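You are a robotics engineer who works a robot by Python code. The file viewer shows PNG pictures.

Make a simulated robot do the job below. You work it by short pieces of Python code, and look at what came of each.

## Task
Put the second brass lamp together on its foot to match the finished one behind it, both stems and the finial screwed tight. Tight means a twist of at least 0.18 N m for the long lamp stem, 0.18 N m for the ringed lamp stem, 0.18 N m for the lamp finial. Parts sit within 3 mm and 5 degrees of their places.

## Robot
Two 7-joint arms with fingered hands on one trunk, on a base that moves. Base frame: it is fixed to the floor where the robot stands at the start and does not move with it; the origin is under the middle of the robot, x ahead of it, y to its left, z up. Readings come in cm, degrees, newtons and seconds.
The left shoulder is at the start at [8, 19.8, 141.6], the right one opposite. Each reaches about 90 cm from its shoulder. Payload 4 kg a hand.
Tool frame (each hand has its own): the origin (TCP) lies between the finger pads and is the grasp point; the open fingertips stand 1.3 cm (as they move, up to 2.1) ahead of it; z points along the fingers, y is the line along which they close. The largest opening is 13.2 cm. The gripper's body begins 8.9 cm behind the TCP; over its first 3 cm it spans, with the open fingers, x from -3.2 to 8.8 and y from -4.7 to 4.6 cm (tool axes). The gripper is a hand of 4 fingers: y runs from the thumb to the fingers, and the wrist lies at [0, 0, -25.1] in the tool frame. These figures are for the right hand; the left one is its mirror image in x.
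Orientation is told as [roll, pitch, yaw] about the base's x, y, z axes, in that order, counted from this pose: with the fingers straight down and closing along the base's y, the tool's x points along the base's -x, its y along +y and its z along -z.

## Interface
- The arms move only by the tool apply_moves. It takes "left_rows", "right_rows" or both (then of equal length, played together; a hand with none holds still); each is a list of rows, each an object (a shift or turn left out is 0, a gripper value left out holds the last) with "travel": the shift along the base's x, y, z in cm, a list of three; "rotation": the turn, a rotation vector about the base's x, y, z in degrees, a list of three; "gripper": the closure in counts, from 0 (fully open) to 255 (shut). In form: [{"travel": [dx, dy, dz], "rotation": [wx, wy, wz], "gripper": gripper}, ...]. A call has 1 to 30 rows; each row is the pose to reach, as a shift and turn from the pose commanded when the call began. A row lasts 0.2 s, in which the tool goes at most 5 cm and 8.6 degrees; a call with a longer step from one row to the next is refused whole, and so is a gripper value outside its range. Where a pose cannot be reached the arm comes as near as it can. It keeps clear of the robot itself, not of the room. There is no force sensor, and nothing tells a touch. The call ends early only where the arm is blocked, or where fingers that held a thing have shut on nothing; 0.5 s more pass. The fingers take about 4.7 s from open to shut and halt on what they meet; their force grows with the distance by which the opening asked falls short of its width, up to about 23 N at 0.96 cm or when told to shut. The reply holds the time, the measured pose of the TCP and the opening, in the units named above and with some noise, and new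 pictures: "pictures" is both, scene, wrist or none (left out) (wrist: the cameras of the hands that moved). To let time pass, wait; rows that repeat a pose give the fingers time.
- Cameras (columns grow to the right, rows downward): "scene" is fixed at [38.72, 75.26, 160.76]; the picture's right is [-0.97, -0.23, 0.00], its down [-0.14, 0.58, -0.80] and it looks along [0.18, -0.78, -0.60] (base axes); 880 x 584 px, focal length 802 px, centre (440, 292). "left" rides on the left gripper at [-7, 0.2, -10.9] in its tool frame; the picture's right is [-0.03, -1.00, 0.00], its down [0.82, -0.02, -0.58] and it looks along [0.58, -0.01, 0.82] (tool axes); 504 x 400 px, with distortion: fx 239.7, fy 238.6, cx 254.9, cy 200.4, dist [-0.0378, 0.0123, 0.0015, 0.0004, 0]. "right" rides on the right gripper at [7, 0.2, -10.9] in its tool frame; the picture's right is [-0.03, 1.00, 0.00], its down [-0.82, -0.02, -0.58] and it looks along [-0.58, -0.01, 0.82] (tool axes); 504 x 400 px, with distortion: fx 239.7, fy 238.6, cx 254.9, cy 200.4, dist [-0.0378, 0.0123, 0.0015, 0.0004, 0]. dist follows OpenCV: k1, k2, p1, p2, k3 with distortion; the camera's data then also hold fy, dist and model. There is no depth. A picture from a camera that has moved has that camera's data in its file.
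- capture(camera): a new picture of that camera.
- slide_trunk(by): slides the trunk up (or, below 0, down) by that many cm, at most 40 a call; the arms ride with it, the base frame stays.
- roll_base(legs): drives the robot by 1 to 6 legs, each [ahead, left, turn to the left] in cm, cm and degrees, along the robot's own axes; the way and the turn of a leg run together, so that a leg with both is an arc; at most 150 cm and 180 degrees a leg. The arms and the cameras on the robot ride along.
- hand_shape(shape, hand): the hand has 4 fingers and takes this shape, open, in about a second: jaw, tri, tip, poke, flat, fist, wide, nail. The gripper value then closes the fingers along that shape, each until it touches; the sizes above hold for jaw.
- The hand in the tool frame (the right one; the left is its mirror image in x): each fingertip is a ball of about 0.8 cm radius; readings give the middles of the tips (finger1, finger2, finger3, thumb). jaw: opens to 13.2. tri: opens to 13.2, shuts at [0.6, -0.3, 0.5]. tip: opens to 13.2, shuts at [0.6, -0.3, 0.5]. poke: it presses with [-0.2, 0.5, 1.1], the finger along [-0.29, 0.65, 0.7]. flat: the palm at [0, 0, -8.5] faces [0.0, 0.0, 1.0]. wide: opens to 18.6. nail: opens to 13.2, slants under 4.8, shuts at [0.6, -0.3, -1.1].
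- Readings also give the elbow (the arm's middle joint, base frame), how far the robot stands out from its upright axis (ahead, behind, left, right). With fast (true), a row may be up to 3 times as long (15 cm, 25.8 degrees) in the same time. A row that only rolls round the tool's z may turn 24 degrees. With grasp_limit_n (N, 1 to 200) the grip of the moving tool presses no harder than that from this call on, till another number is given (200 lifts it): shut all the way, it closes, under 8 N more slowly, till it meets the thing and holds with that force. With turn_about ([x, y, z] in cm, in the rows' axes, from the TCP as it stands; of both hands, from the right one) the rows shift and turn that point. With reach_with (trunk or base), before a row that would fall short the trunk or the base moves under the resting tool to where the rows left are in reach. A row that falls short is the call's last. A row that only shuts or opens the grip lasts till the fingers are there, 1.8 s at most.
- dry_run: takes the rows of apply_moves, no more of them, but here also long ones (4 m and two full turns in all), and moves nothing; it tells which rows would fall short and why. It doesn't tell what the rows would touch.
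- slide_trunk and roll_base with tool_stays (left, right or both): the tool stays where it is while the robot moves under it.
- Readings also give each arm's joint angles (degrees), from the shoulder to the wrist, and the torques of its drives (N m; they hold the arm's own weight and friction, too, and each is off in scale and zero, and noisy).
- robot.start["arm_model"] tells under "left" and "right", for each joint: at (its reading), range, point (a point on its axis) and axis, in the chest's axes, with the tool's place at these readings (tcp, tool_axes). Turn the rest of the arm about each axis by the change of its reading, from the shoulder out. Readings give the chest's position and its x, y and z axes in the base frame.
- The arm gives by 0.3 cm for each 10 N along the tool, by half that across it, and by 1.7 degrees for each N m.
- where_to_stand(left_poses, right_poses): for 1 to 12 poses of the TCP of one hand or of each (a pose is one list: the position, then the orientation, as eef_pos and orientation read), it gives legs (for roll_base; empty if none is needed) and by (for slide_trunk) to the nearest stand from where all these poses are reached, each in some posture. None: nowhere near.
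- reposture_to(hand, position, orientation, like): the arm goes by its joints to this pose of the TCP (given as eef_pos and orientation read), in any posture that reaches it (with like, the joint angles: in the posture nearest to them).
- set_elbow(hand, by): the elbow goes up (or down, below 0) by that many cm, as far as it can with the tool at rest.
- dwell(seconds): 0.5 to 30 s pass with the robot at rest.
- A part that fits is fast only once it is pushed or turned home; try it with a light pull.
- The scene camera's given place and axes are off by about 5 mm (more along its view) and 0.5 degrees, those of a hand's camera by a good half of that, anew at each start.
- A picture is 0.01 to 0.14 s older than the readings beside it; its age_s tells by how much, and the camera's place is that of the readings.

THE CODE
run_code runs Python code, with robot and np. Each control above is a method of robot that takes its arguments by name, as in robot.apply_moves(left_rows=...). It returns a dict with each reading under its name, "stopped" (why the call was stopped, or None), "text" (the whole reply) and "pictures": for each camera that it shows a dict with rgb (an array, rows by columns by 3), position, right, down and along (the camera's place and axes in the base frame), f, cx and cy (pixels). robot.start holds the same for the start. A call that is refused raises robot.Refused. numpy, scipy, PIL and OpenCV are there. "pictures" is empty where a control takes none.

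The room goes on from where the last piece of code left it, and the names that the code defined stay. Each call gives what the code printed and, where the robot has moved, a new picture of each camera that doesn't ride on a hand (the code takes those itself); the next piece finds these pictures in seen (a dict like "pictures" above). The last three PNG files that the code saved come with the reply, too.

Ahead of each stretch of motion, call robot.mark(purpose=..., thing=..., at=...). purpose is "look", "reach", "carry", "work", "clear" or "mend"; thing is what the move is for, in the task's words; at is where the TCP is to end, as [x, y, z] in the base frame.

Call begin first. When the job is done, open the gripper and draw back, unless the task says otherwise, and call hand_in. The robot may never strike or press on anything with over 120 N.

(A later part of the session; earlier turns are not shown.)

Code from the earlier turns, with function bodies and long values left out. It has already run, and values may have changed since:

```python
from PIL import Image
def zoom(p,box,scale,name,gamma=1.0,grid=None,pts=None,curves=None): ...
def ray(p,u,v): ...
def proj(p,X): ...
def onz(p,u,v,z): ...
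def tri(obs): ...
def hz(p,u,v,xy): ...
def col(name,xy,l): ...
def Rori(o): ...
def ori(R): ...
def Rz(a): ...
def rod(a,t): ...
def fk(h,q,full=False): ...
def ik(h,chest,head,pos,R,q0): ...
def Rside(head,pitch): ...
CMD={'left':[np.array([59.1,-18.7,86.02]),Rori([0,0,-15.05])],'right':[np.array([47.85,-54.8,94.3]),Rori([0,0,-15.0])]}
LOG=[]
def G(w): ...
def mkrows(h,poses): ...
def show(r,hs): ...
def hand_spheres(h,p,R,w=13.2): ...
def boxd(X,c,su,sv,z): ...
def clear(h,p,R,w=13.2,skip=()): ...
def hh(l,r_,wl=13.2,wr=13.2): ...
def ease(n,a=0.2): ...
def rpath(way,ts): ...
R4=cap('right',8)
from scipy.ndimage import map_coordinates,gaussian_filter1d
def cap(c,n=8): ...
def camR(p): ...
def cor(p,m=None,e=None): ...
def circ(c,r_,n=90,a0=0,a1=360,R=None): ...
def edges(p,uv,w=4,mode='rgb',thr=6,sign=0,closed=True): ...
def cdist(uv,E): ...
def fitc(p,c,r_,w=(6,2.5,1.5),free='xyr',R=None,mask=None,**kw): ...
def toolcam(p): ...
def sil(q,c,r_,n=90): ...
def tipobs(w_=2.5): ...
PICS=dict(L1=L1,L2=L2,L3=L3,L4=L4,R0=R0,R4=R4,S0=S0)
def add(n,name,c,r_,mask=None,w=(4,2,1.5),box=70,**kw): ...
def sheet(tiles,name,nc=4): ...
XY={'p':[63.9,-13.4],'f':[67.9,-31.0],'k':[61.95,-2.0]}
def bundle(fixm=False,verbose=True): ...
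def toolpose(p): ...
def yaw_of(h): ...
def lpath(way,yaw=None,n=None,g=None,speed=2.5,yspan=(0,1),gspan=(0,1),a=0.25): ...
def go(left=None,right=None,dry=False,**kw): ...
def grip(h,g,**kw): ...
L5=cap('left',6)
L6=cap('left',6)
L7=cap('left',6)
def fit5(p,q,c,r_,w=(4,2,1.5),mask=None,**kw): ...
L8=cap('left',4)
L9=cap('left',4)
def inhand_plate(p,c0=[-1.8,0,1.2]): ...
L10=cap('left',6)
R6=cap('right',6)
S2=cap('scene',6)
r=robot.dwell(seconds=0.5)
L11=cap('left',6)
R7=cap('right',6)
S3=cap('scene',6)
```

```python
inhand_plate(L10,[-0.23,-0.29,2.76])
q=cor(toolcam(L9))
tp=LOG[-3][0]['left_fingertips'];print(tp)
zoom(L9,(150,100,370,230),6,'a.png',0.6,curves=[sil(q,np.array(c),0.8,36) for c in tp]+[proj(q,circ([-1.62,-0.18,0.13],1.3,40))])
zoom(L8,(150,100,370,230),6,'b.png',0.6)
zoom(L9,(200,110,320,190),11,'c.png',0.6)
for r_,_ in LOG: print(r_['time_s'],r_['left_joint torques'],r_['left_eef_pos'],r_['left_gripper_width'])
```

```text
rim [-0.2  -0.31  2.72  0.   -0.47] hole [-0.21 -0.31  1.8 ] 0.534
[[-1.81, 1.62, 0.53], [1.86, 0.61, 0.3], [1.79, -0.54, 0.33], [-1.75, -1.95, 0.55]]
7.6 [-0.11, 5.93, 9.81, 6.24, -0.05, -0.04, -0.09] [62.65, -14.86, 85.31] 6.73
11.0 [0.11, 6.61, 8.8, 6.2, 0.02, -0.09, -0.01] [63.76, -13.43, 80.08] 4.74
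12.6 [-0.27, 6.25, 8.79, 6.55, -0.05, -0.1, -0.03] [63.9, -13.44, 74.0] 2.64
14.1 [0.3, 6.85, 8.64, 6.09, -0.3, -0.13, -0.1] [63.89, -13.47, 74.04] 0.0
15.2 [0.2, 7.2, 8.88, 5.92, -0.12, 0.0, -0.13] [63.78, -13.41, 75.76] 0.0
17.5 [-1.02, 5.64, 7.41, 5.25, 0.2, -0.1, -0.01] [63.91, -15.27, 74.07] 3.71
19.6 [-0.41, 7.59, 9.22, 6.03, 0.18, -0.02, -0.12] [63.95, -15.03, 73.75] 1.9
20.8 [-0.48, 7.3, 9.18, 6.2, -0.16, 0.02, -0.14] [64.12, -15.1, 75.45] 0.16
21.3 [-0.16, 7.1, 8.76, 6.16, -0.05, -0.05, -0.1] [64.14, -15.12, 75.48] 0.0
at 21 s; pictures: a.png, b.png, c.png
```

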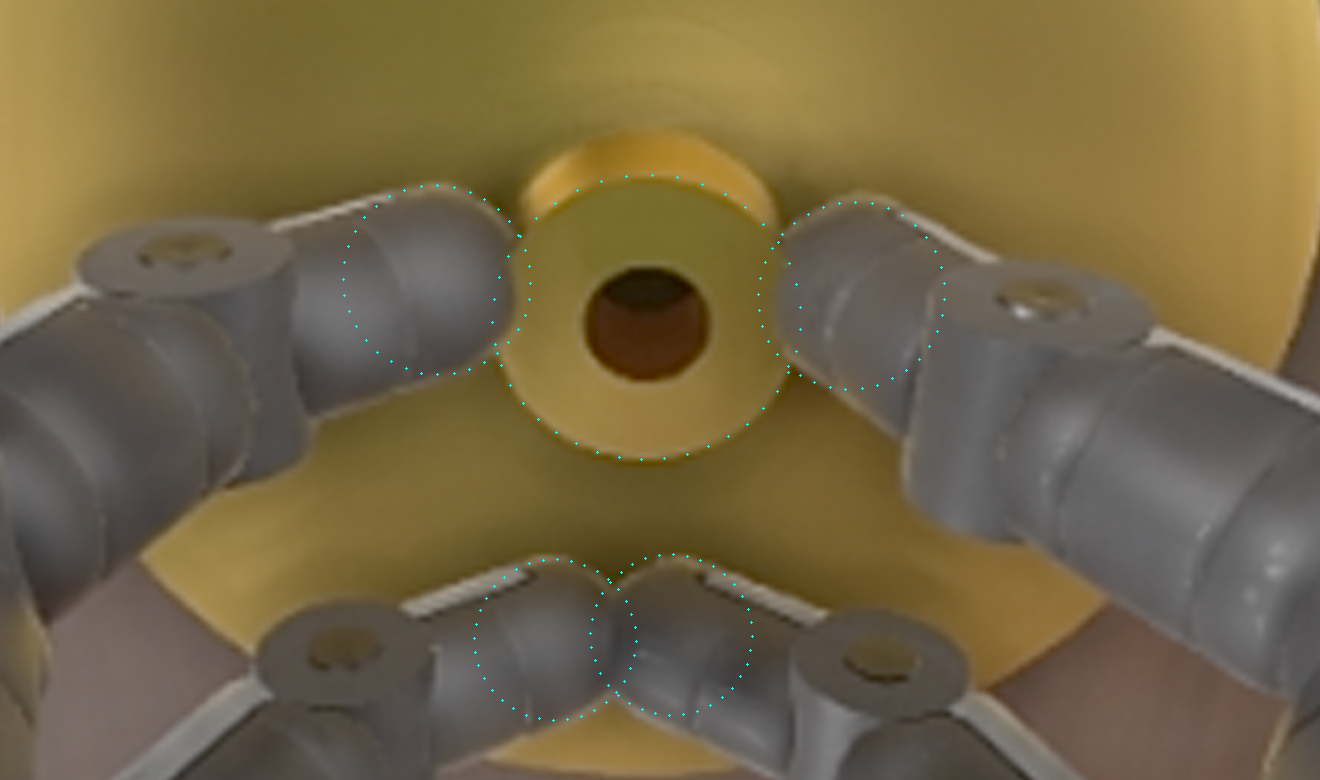

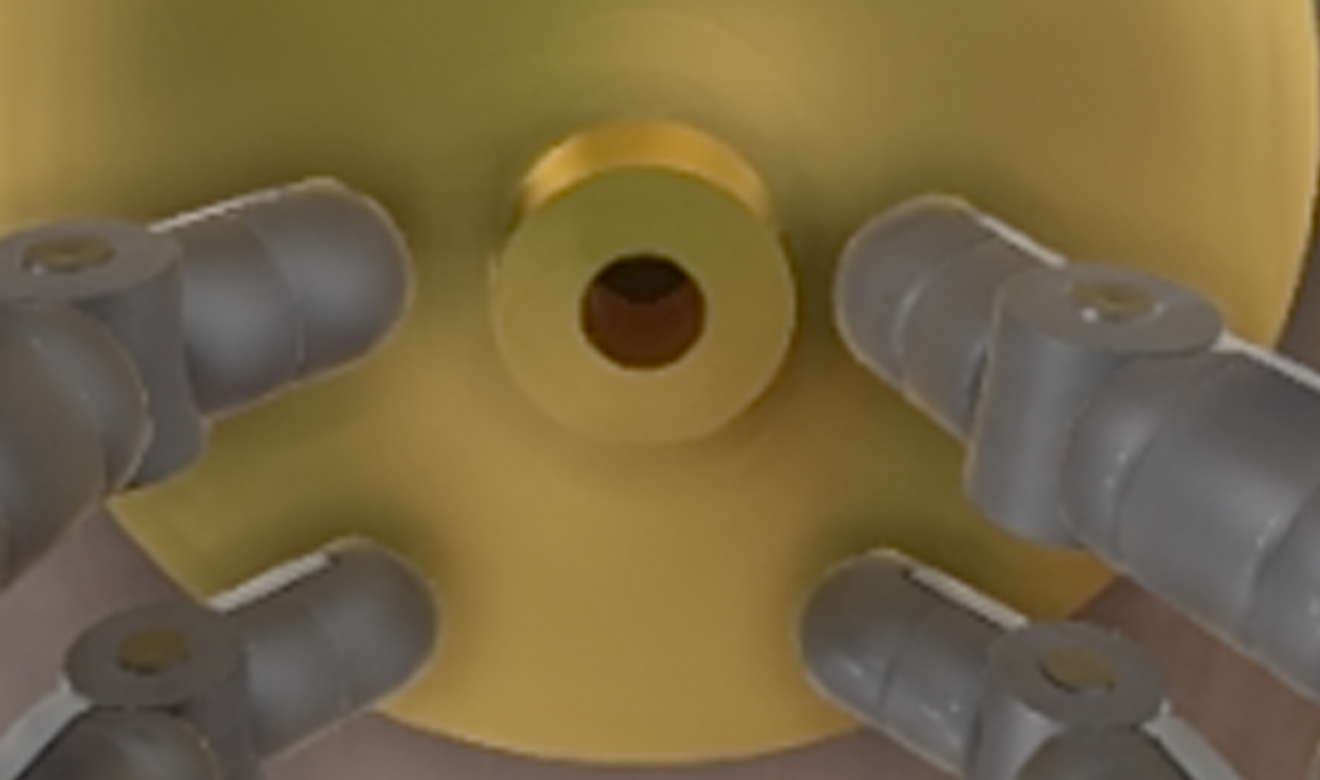

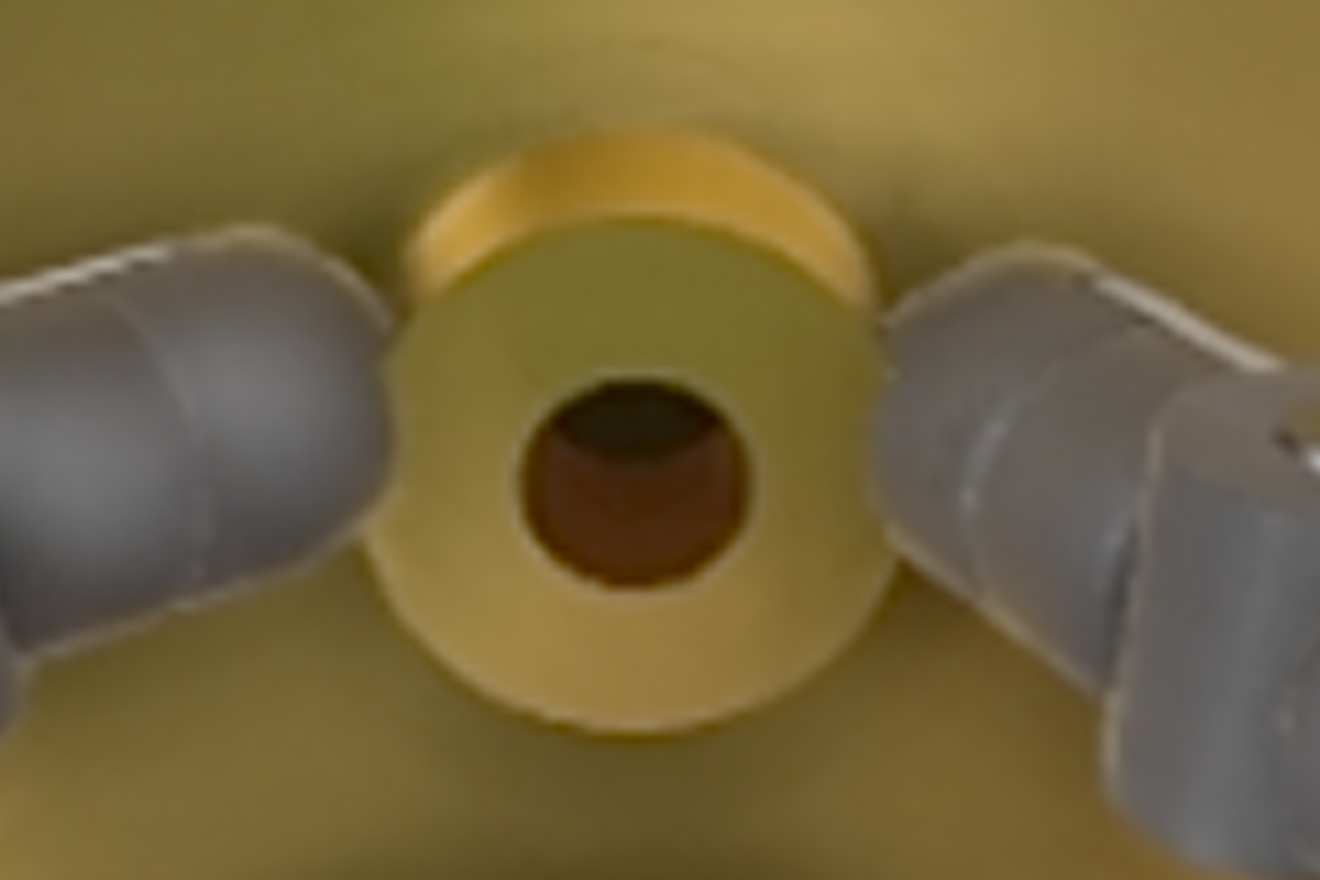

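```python
XY['P']=np.array([64.34,-14.87])
robot.mark(purpose='mend',thing='lamp drip plate',at=[64.3,-15.3,73.8])
r=robot.hand_shape(shape='tri',hand='left');LOG.append((r,None));show(r,['left'])
La=cap('left',3)
r=grip('left',G(3.6))
Lb=cap('left',3)
zoom(La,(0,0,504,400),2,'a.png',0.8);zoom(Lb,(0,0,504,400),2,'b.png',0.8)
```

```text
left t 22.2 pos [64.14, -15.12, 75.48] cmd [ 64.12 -15.1   75.45] ori [0.2, 0.1, 100.1] cmd [  0.2   0.1 100.1] w 12.48 chest 134.77
   q [-9.3, -7.4, 13.5, 88.6, 141.3, 116.2, -4.3] tau [0.21, 6.86, 8.79, 6.31, -0.05, -0.04, -0.09]
   tips [[-1.83, 7.2, 0.61], [1.8, 6.99, 0.73], [1.93, -7.03, 0.75], [-1.9, -7.21, 0.59]]
left t 24.6 pos [64.14, -15.12, 75.47] cmd [ 64.12 -15.1   75.45] ori [0.2, 0.1, 100.1] cmd [  0.2   0.1 100.1] w 3.48 chest 134.77
   q [-9.3, -7.4, 13.5, 88.6, 141.3, 116.2, -4.3] tau [0.0, 6.7, 8.88, 5.95, -0.04, -0.02, -0.09]
   tips [[-1.76, 2.59, 0.55], [1.82, 2.59, 0.57], [1.79, -2.57, 0.54], [-1.86, -2.62, 0.48]]
at 25 s; pictures: scene, a.png, b.png
```

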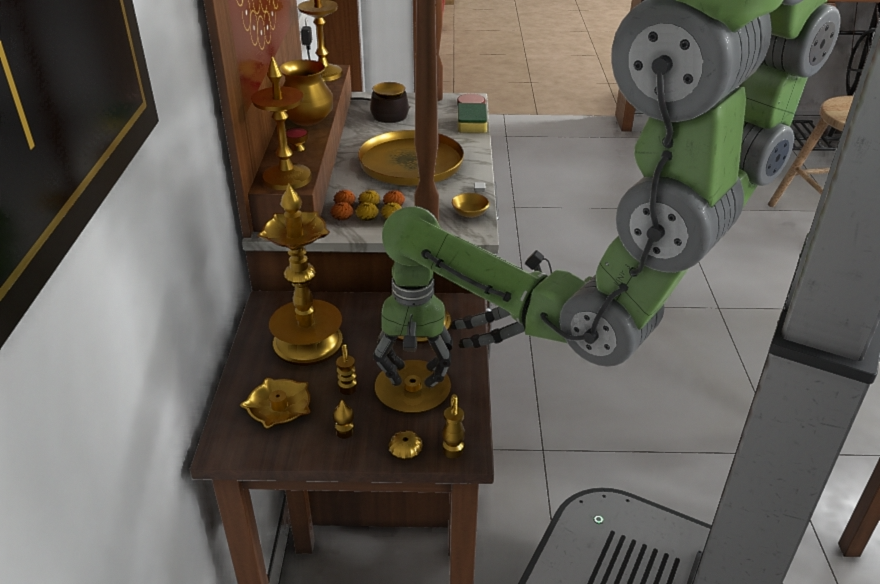

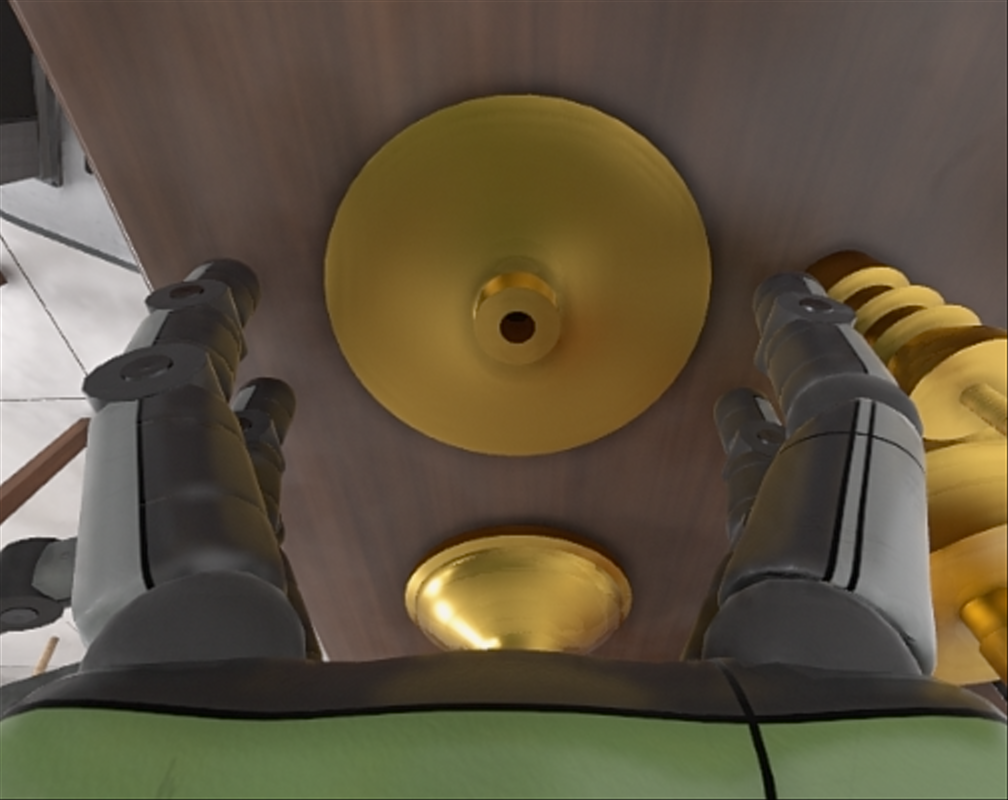

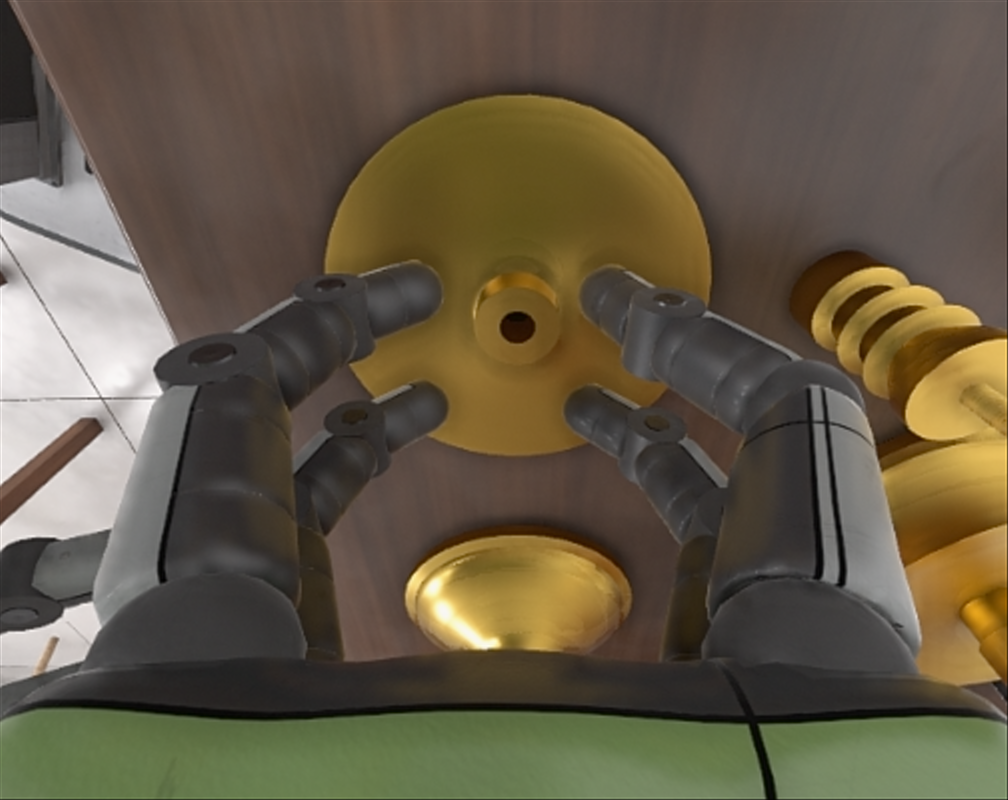

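```python
x,c=inhand_plate(Lb,[-0.23,-0.29,2.76])
R100=Rori([0,0,100])
tgt=np.r_[XY['P'],73.70]
r=go([(p,R100,g) for p,_,g in lpath([tgt],g=(3.6,2.2),n=4)])
L12=cap('left',4);inhand_plate(L12,[0,0,1.15])
r=grip('left',255)
L13=cap('left',4);inhand_plate(L13,[0,0,1.15])
r=go(lpath([tgt+[0,0,0.6]],n=3))
L14=cap('left',4);inhand_plate(L14,[0,0,1.3])
R8=cap('right',4);print(fit5(R8,cor(R8),[64.3,-14.87,72.9],5.97,w=(6,3,1.5),mode='l',sign=-1,thr=8)[0])
zoom(L14,(104,50,404,350),3,'a.png',0.8)
```

```text
rim [-0.23 -0.29  2.75  0.04 -0.42] hole [-0.24 -0.29  1.83] 0.532
left t 25.9 pos [64.27, -14.86, 73.73] cmd [ 64.34 -14.87  73.7 ] ori [0.2, 0.1, 100.1] cmd [  0.   0. 100.] w 2.1 chest 134.78
   q [-8.7, -6.1, 11.5, 86.1, 143.7, 111.6, -2.5] tau [-0.61, 6.21, 8.45, 5.98, -0.13, 0.08, -0.08]
   tips [[-1.81, 1.69, 0.49], [1.75, 1.76, 0.54], [1.8, -1.58, 0.63], [-1.89, -1.73, 0.46]]
rim [ 0.03 -0.03  0.95  0.08 -0.29] hole [ 0.01 -0.03  0.03] 0.53
left t 27.2 pos [64.27, -14.88, 73.75] cmd [ 64.34 -14.87  73.7 ] ori [0.2, 0.1, 100.1] cmd [  0.   0. 100.] w 0.0 chest 134.78
   q [-8.7, -6.1, 11.5, 86.1, 143.7, 111.7, -2.5] tau [-0.44, 6.15, 8.04, 5.28, -0.2, 0.06, -0.06]
   tips [[-1.8, 0.58, 0.51], [1.81, 0.38, 0.3], [1.81, -0.38, 0.39], [-1.85, -0.63, 0.46]]
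rim [-0.04 -0.02  0.98  0.07 -0.36] hole [-0.06 -0.02  0.06] 0.531
left t 28.3 pos [64.45, -14.81, 74.38] cmd [ 64.34 -14.87  74.3 ] ori [0.1, 0.1, 100.1] cmd [  0.   0. 100.] w 0.0 chest 134.79
   q [-8.6, -6.3, 12.2, 86.7, 143.0, 113.0, -3.3] tau [-0.23, 6.65, 9.2, 6.03, 0.03, 0.1, -0.14]
   tips [[-1.85, 0.15, 0.44], [1.78, 0.55, 0.5], [1.88, -0.22, 0.44], [-1.93, -0.49, 0.45]]
rim [-0.02 -0.04  1.57 -0.06 -0.35] hole [-0.04 -0.04  0.65] 0.531
[ 64.42 -14.83  72.7   -0.05   0.11]
at 28 s; pictures: scene, a.png
```

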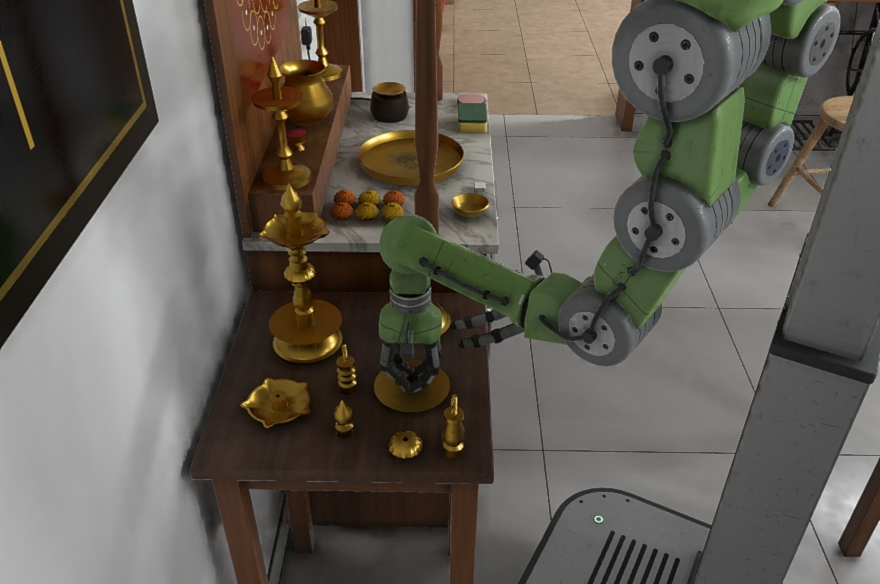

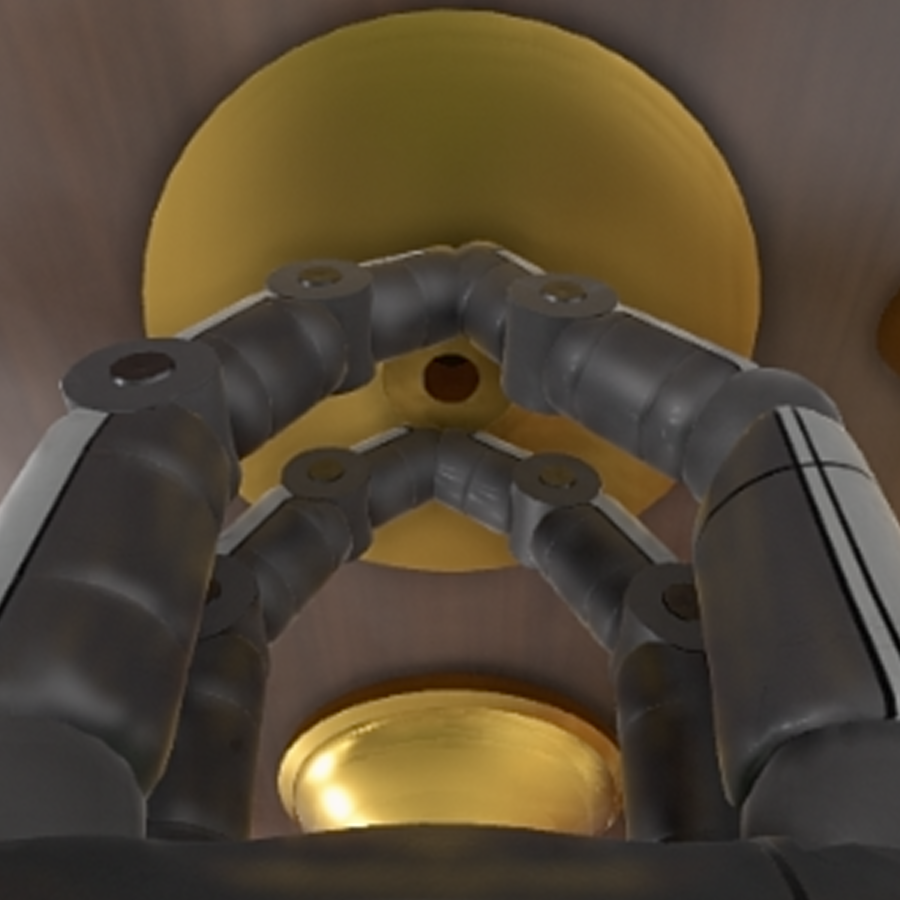

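```python
q=cor(toolcam(L9));c=np.array([-1.62,-0.18,0.13])
zoom(L9,(240,138,276,170),25,'a.png',0.45,curves=[proj(q,circ(c+[0,0,d],0.533,40,0,180)) for d in (0,)]+[proj(q,circ(c+[0,0,d],0.533,20,-50,50)) for d in (1.2,1.4,1.6)])
# front edge of the table seen from two sides
def line_edge(p,A,B,w=4,**kw):
    uv=proj(cor(p),np.linspace(A,B,80));return edges(p,uv,w,closed=False,**kw)
A=np.array([57.85,-41.9,72.2]);B=np.array([48.7,-0.2,72.2])
zoom(R4,(0,130,504,400),2.5,'b.png',0.6,curves=[proj(cor(R4),np.linspace(A,B,40))]+[proj(cor(R4),circ([74.3,-12.3,72.18],1.35,30))])
zoom(R8,(0,50,250,280),4,'c.png',0.5)
```

```text
at 28 s; pictures: a.png, b.png, c.png
```

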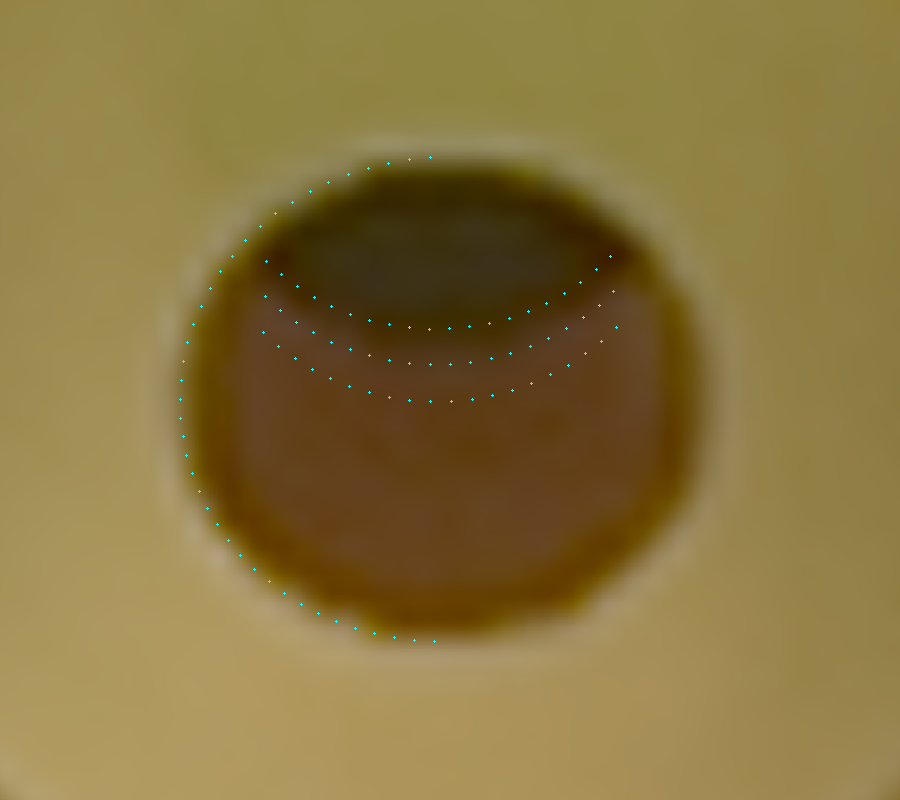

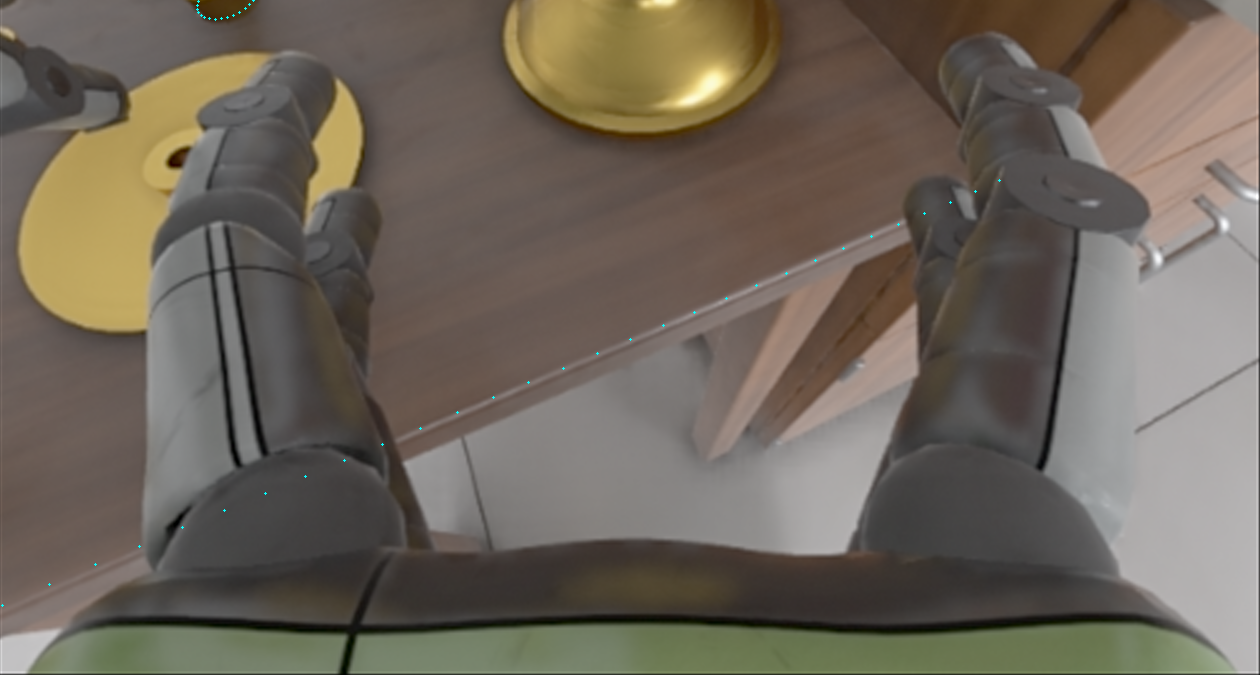

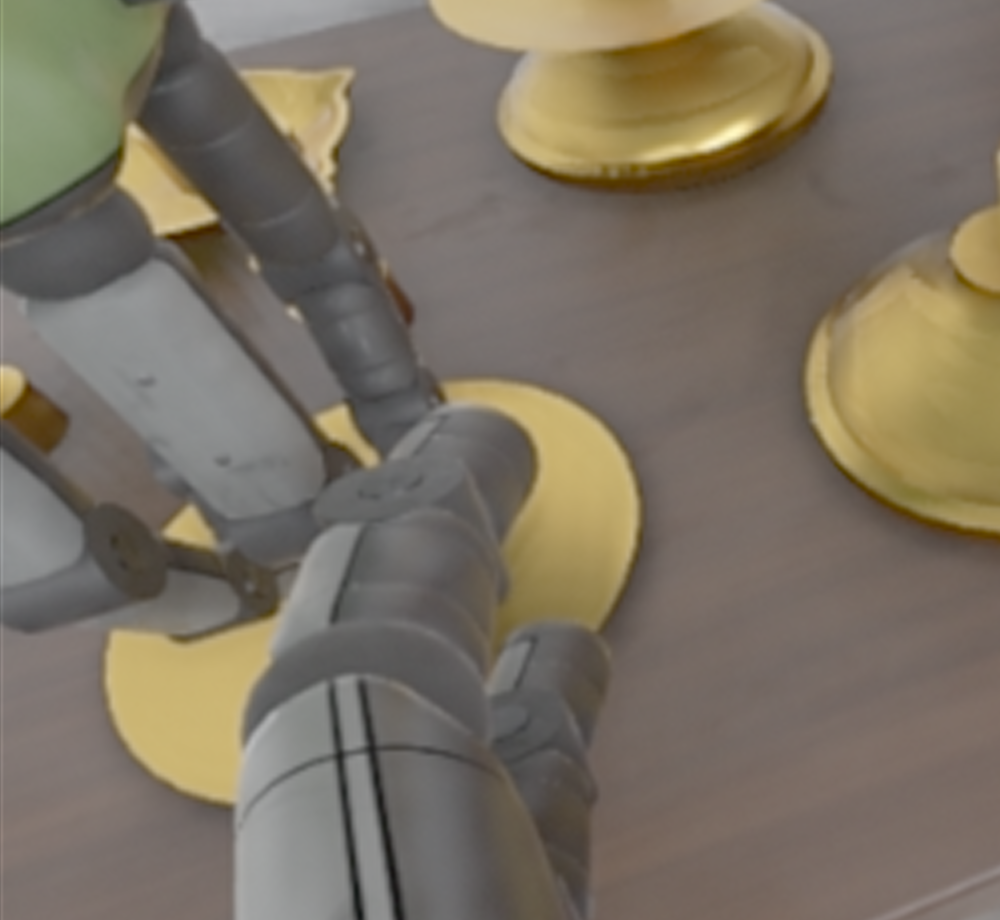

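```python
from scipy.ndimage import gaussian_filter,binary_erosion
def wood(p):
    im=p['rgb'];r_,g_,b_=[gaussian_filter(im[...,i],0.8) for i in range(3)]
    m=(r_-g_>6)&(g_-b_<22)&(r_>40)&((r_-b_)/r_<0.42);m=binary_erosion(m,iterations=6)
    l=np.log(im.mean(2)+5);return gaussian_filter(l,0.7)-gaussian_filter(l,3),m.astype(float)
Wd={n:wood(PICS[n]) for n in('L1','L2','L3','L4','R4')}
gx,gy=np.meshgrid(np.arange(55,76,0.08),np.arange(-28,-3,0.08))
def samp(n,z):
    uv=proj(cor(PICS[n]),np.c_[gx.ravel(),gy.ravel(),np.full(gx.size,z)]);c=[uv[:,1],uv[:,0]]
    return map_coordinates(Wd[n][0],c,order=1),map_coordinates(Wd[n][1],c,order=1)>0.99
zs=np.arange(71.6,72.75,0.05);Sm={n:[samp(n,z) for z in zs] for n in Wd}
for a,b in (('L2','L3'),('L2','L4'),('L1','L3'),('L1','L4'),('L3','R4'),('L4','R4'),('L2','R4')):
    cc=[np.corrcoef(x[0][x[1]&y[1]],y[0][x[1]&y[1]])[0,1] for x,y in zip(Sm[a],Sm[b])];print(a,b,round(zs[np.argmax(cc)],2),round(max(cc),2),round(min(cc),2))
```

```text
L2 L3 71.95 0.82 0.53
L2 L4 72.0 0.7 0.53
L1 L3 71.95 0.85 0.51
L1 L4 72.0 0.71 0.49
L3 R4 72.0 0.49 -0.04
L4 R4 72.0 0.65 -0.12
L2 R4 71.95 0.73 -0.11
at 28 s; pictures: none, as the robot has not moved
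```

```python
XY['P']=np.array([64.42,-14.83])
tgt=np.r_[XY['P'],73.2]
robot.mark(purpose='mend',thing='lamp drip plate',at=tgt.tolist())
r=go(lpath([np.r_[XY['P'],75.4]],yaw=103,n=3,g=(0,1.2)),quiet=True)
r=robot.hand_shape(shape='jaw',hand='left');LOG.append((r,None))
r=go(lpath([tgt],g=(13.2,12.4),n=4))
L15=cap('left',3);inhand_plate(L15,[0,0,0.6])
r=grip('left',255)
L16=cap('left',3);inhand_plate(L16,[0,0,0.6])
robot.mark(purpose='carry',thing='lamp drip plate',at=[*XY['f'],77.5])
r=go(lpath([tgt+[0,0,0.9]],n=3))
L17=cap('left',4);inhand_plate(L17,[0,0,0.7])
zoom(L17,(0,0,504,400),2,'a.png',0.8)
```

```text
left t 31.7 pos [64.33, -14.88, 73.54] cmd [ 64.42 -14.83  73.2 ] ori [0.1, 0.0, 103.3] cmd [  0.   0. 103.] w 12.18 chest 134.66
   q [-8.5, -5.8, 11.2, 85.7, 144.1, 111.1, 0.7] tau [0.49, 5.85, 6.81, 4.33, -0.19, -0.16, -0.17]
   tips [[-1.81, 6.3, 0.84], [1.82, 6.28, 0.85], [1.82, -6.36, 0.81], [-1.9, -6.34, 0.77]]
rim [ 0.04 -0.02  0.8   0.04 -0.3 ] hole [ 0.02 -0.02 -0.12] 0.532
left t 32.6 pos [64.23, -14.85, 73.99] cmd [ 64.42 -14.83  73.2 ] ori [0.2, 0.0, 103.4] cmd [  0.   0. 103.] w 8.9 chest 134.8
   q [-8.5, -5.8, 11.7, 86.0, 143.4, 112.5, 0.1] tau [-0.31, 3.45, 4.03, 1.41, -0.03, -1.01, -0.25]
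   tips [[-1.73, 4.43, 0.81], [1.87, 4.37, 0.93], [1.77, -3.49, 0.89], [-1.78, -4.95, 0.78]]
rim [ 0.14  0.25  1.4   0.12 -0.41] hole [0.13 0.25 0.48] 0.532
STOPPED stopped in row 3 (left hand): the held thing left the tool; the commanded pose is now the measured one
left t 33.4 pos [64.26, -14.83, 73.87] cmd [ 64.42 -14.83  74.1 ] ori [0.2, 0.0, 103.3] cmd [  0.   0. 103.] w 1.61 chest 134.77
   q [-8.5, -6.3, 11.8, 86.4, 143.5, 112.2, 0.1] tau [-0.75, 6.6, 8.99, 6.63, -0.15, 0.08, 0.0]
   tips [[-1.79, 0.63, 0.14], [1.81, 0.88, 0.23], [1.79, -0.84, 0.16], [-1.91, -1.29, 0.28]]
time_s: 33.4
left_eef_pos: [64.26, -14.83, 73.87]
left_orientation: [0.2, 0.0, 103.3]
left_gripper_width: 1.61
left_shape: jaw
left_fingertips: [[-1.79, 0.63, 0.14], [1.81, 0.88, 0.23], [1.79, -0.84, 0.16], [-1.91, -1.29, 0.28]]
left_joint angles: [-8.5, -6.3, 11.8, 86.4, 143.5, 112.2, 0.1]
left_joint torques: [-0.75, 6.6, 8.99, 6.63, -0.15, 0.08, 0.0]
left_elbow: [36.2, -2.48, 101.54]
right_eef_pos: [56.66, -28.79, 79.29]
right_orientation: [0.1, 68.1, 169.9]
right_gripper_width: 13.17
right_shape: jaw
right_fingertips: [[1.85, 7.38, 0.6], [-1.84, 7.42, 0.44], [-1.76, -7.35, 0.45], [1.77, -7.43, 0.49]]
right_joint angles: [-69.1, -39.6, 36.3, 68.3, 82.4, 68.7, -2.1]
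right_joint torques: [1.11, 0.66, 5.72, 6.59, -0.94, -0.1, -0.2]
right_elbow: [18.14, -45.82, 104.43]
left joints allow a turn about the tool's z of: [170.0, -170.0]
trunk travel left (down, up): [-75.7, 8.3]
robot x, y, heading: [20.33, -18.09, -14.8]
stands out: [47.8, 27.5, 27.5, 38.1]
chest position: [20.49, -18.07, 134.77]
chest axes: [[0.9657, -0.2595, -0.0009], [0.2595, 0.9657, 0.0], [0.0009, -0.0002, 1.0]]
stopped in row 3 (left hand): the held thing left the tool; the commanded pose is now the measured one
Traceback (most recent call last):
  File "code33", line 12, in <module>
    r=go(lpath([tgt+[0,0,0.9]],n=3))
  File "code21", line 18, in go
    try: return _go(left,right,dry=dry,**kw)
                ~~~^^^^^^^^^^^^^^^^^^^^^^^^^
  File "code9", line 29, in go
    if r['stopped']: print(r['text']); raise RuntimeError('stopped')
                                       ^^^^^^^^^^^^^^^^^^^^^^^^^^^^^
RuntimeError: stopped
at 34 s; pictures: scene
```

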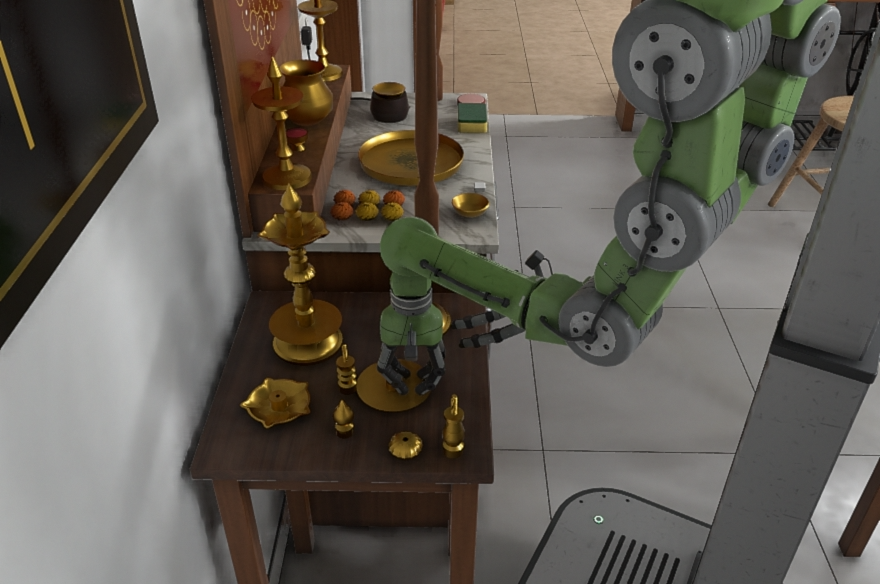

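```python
r=LOG[-1][0];CMD['left']=[np.array(r['left_eef_pos']),Rori(r['left_orientation'])]
for r_,_ in LOG[-5:]: print(r_['time_s'],r_['left_gripper_width'],r_['left_fingertips'],r_['left_eef_pos'])
L18=cap('left',6);R9=cap('right',6);S4=cap('scene',6)
Image.fromarray(np.vstack([zoom(p,(0,20,504,300),2.4,None,0.7) for p in (L15,L16)])).save('a.png')
zoom(L18,(0,0,504,400),2,'b.png',0.7);zoom(R9,(0,20,330,280),3.5,'c.png',0.7)
print(fitc(R9,[67.5,-14.5,72.67],5.97,w=(12,6,3,1.5),mode='y',sign=-1,thr=8,free='xy')[0])
```

```text
29.4 1.24 [[-1.83, 1.37, 0.59], [1.84, 1.35, 0.53], [1.77, -1.28, 0.54], [-1.96, -1.43, 0.52]] [64.32, -14.92, 75.5]
30.3 12.33 [[-1.8, 7.27, 0.58], [1.76, 7.29, 0.56], [1.81, -7.3, 0.62], [-1.95, -7.25, 0.61]] [64.29, -14.96, 75.49]
31.7 12.18 [[-1.81, 6.3, 0.84], [1.82, 6.28, 0.85], [1.82, -6.36, 0.81], [-1.9, -6.34, 0.77]] [64.33, -14.88, 73.54]
32.6 8.9 [[-1.73, 4.43, 0.81], [1.87, 4.37, 0.93], [1.77, -3.49, 0.89], [-1.78, -4.95, 0.78]] [64.23, -14.85, 73.99]
33.4 1.61 [[-1.79, 0.63, 0.14], [1.81, 0.88, 0.23], [1.79, -0.84, 0.16], [-1.91, -1.29, 0.28]] [64.26, -14.83, 73.87]
[ 67.2  -14.33  72.67]
at 34 s; pictures: a.png, b.png, c.png
```

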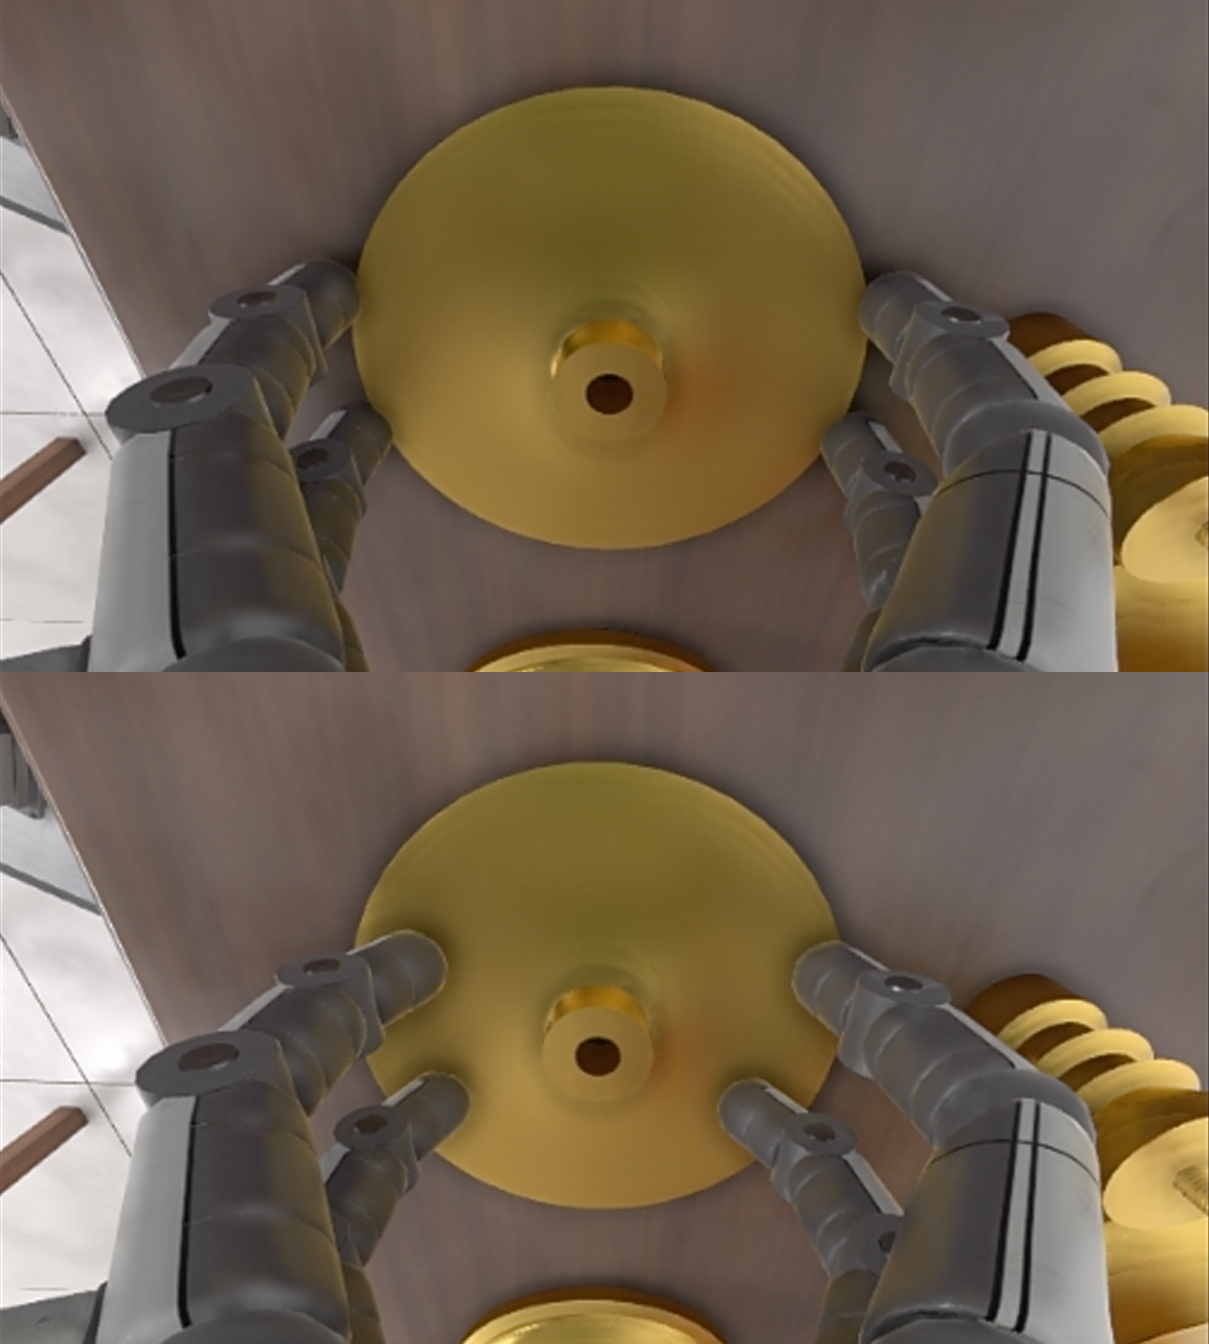

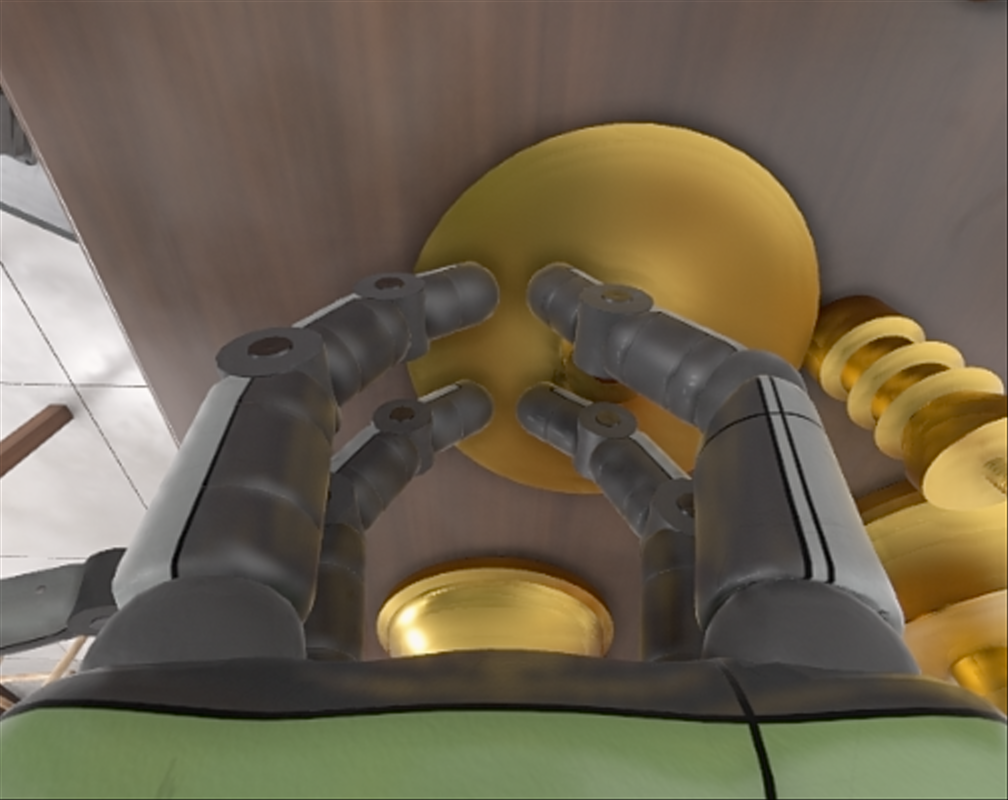

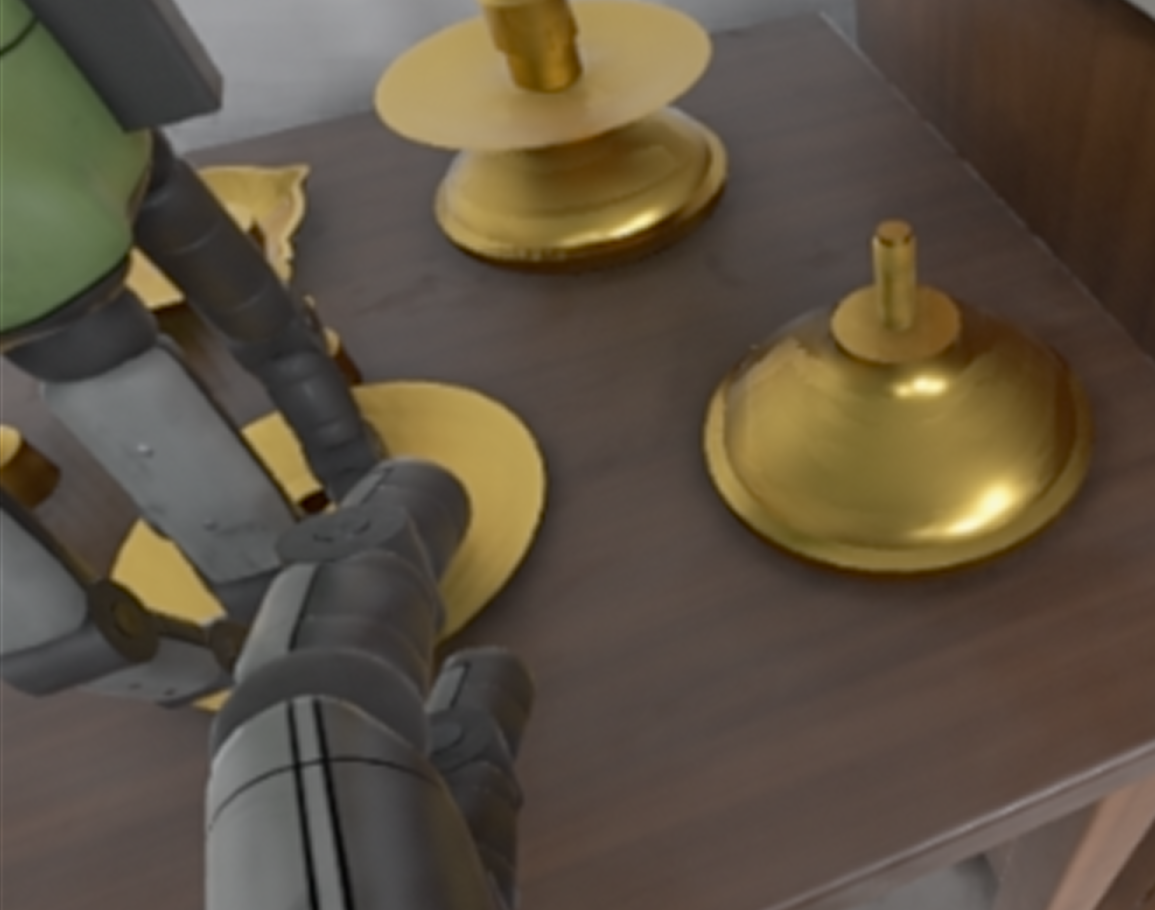

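```python
t=[]
for p in (L15,L16,L18):
    q=cor(toolcam(p));tp=p['read']['left_fingertips'];print(p['age_s'],tp)
    t.append(zoom(p,(30,110,480,250),3,None,0.6,curves=[sil(q,np.array(c),0.8,30) for c in tp]))
Image.fromarray(np.vstack(t)).save('a.png')
print([ (p['age_s']) for p in (L5,L6,L7,L8,L9,L10,L11,L12,L13,L14)])
print(robot.capture(camera='left')['text'])
Image.fromarray(np.vstack([zoom(p,(110,115,400,245),4,None,0.6) for p in (L12,L13,L14)])).save('b.png')
```

```text
0.056 [[-1.81, 6.3, 0.84], [1.82, 6.28, 0.85], [1.82, -6.36, 0.81], [-1.9, -6.34, 0.77]]
0.056 [[-1.73, 4.43, 0.81], [1.87, 4.37, 0.93], [1.77, -3.49, 0.89], [-1.78, -4.95, 0.78]]
0.053 [[-1.79, 0.63, 0.14], [1.81, 0.88, 0.23], [1.79, -0.84, 0.16], [-1.91, -1.29, 0.28]]
[0.032, 0.033, 0.033, 0.034, 0.035, 0.049, 0.026, 0.027, 0.028, 0.028]
taken
at 34 s; pictures: a.png, b.png
```

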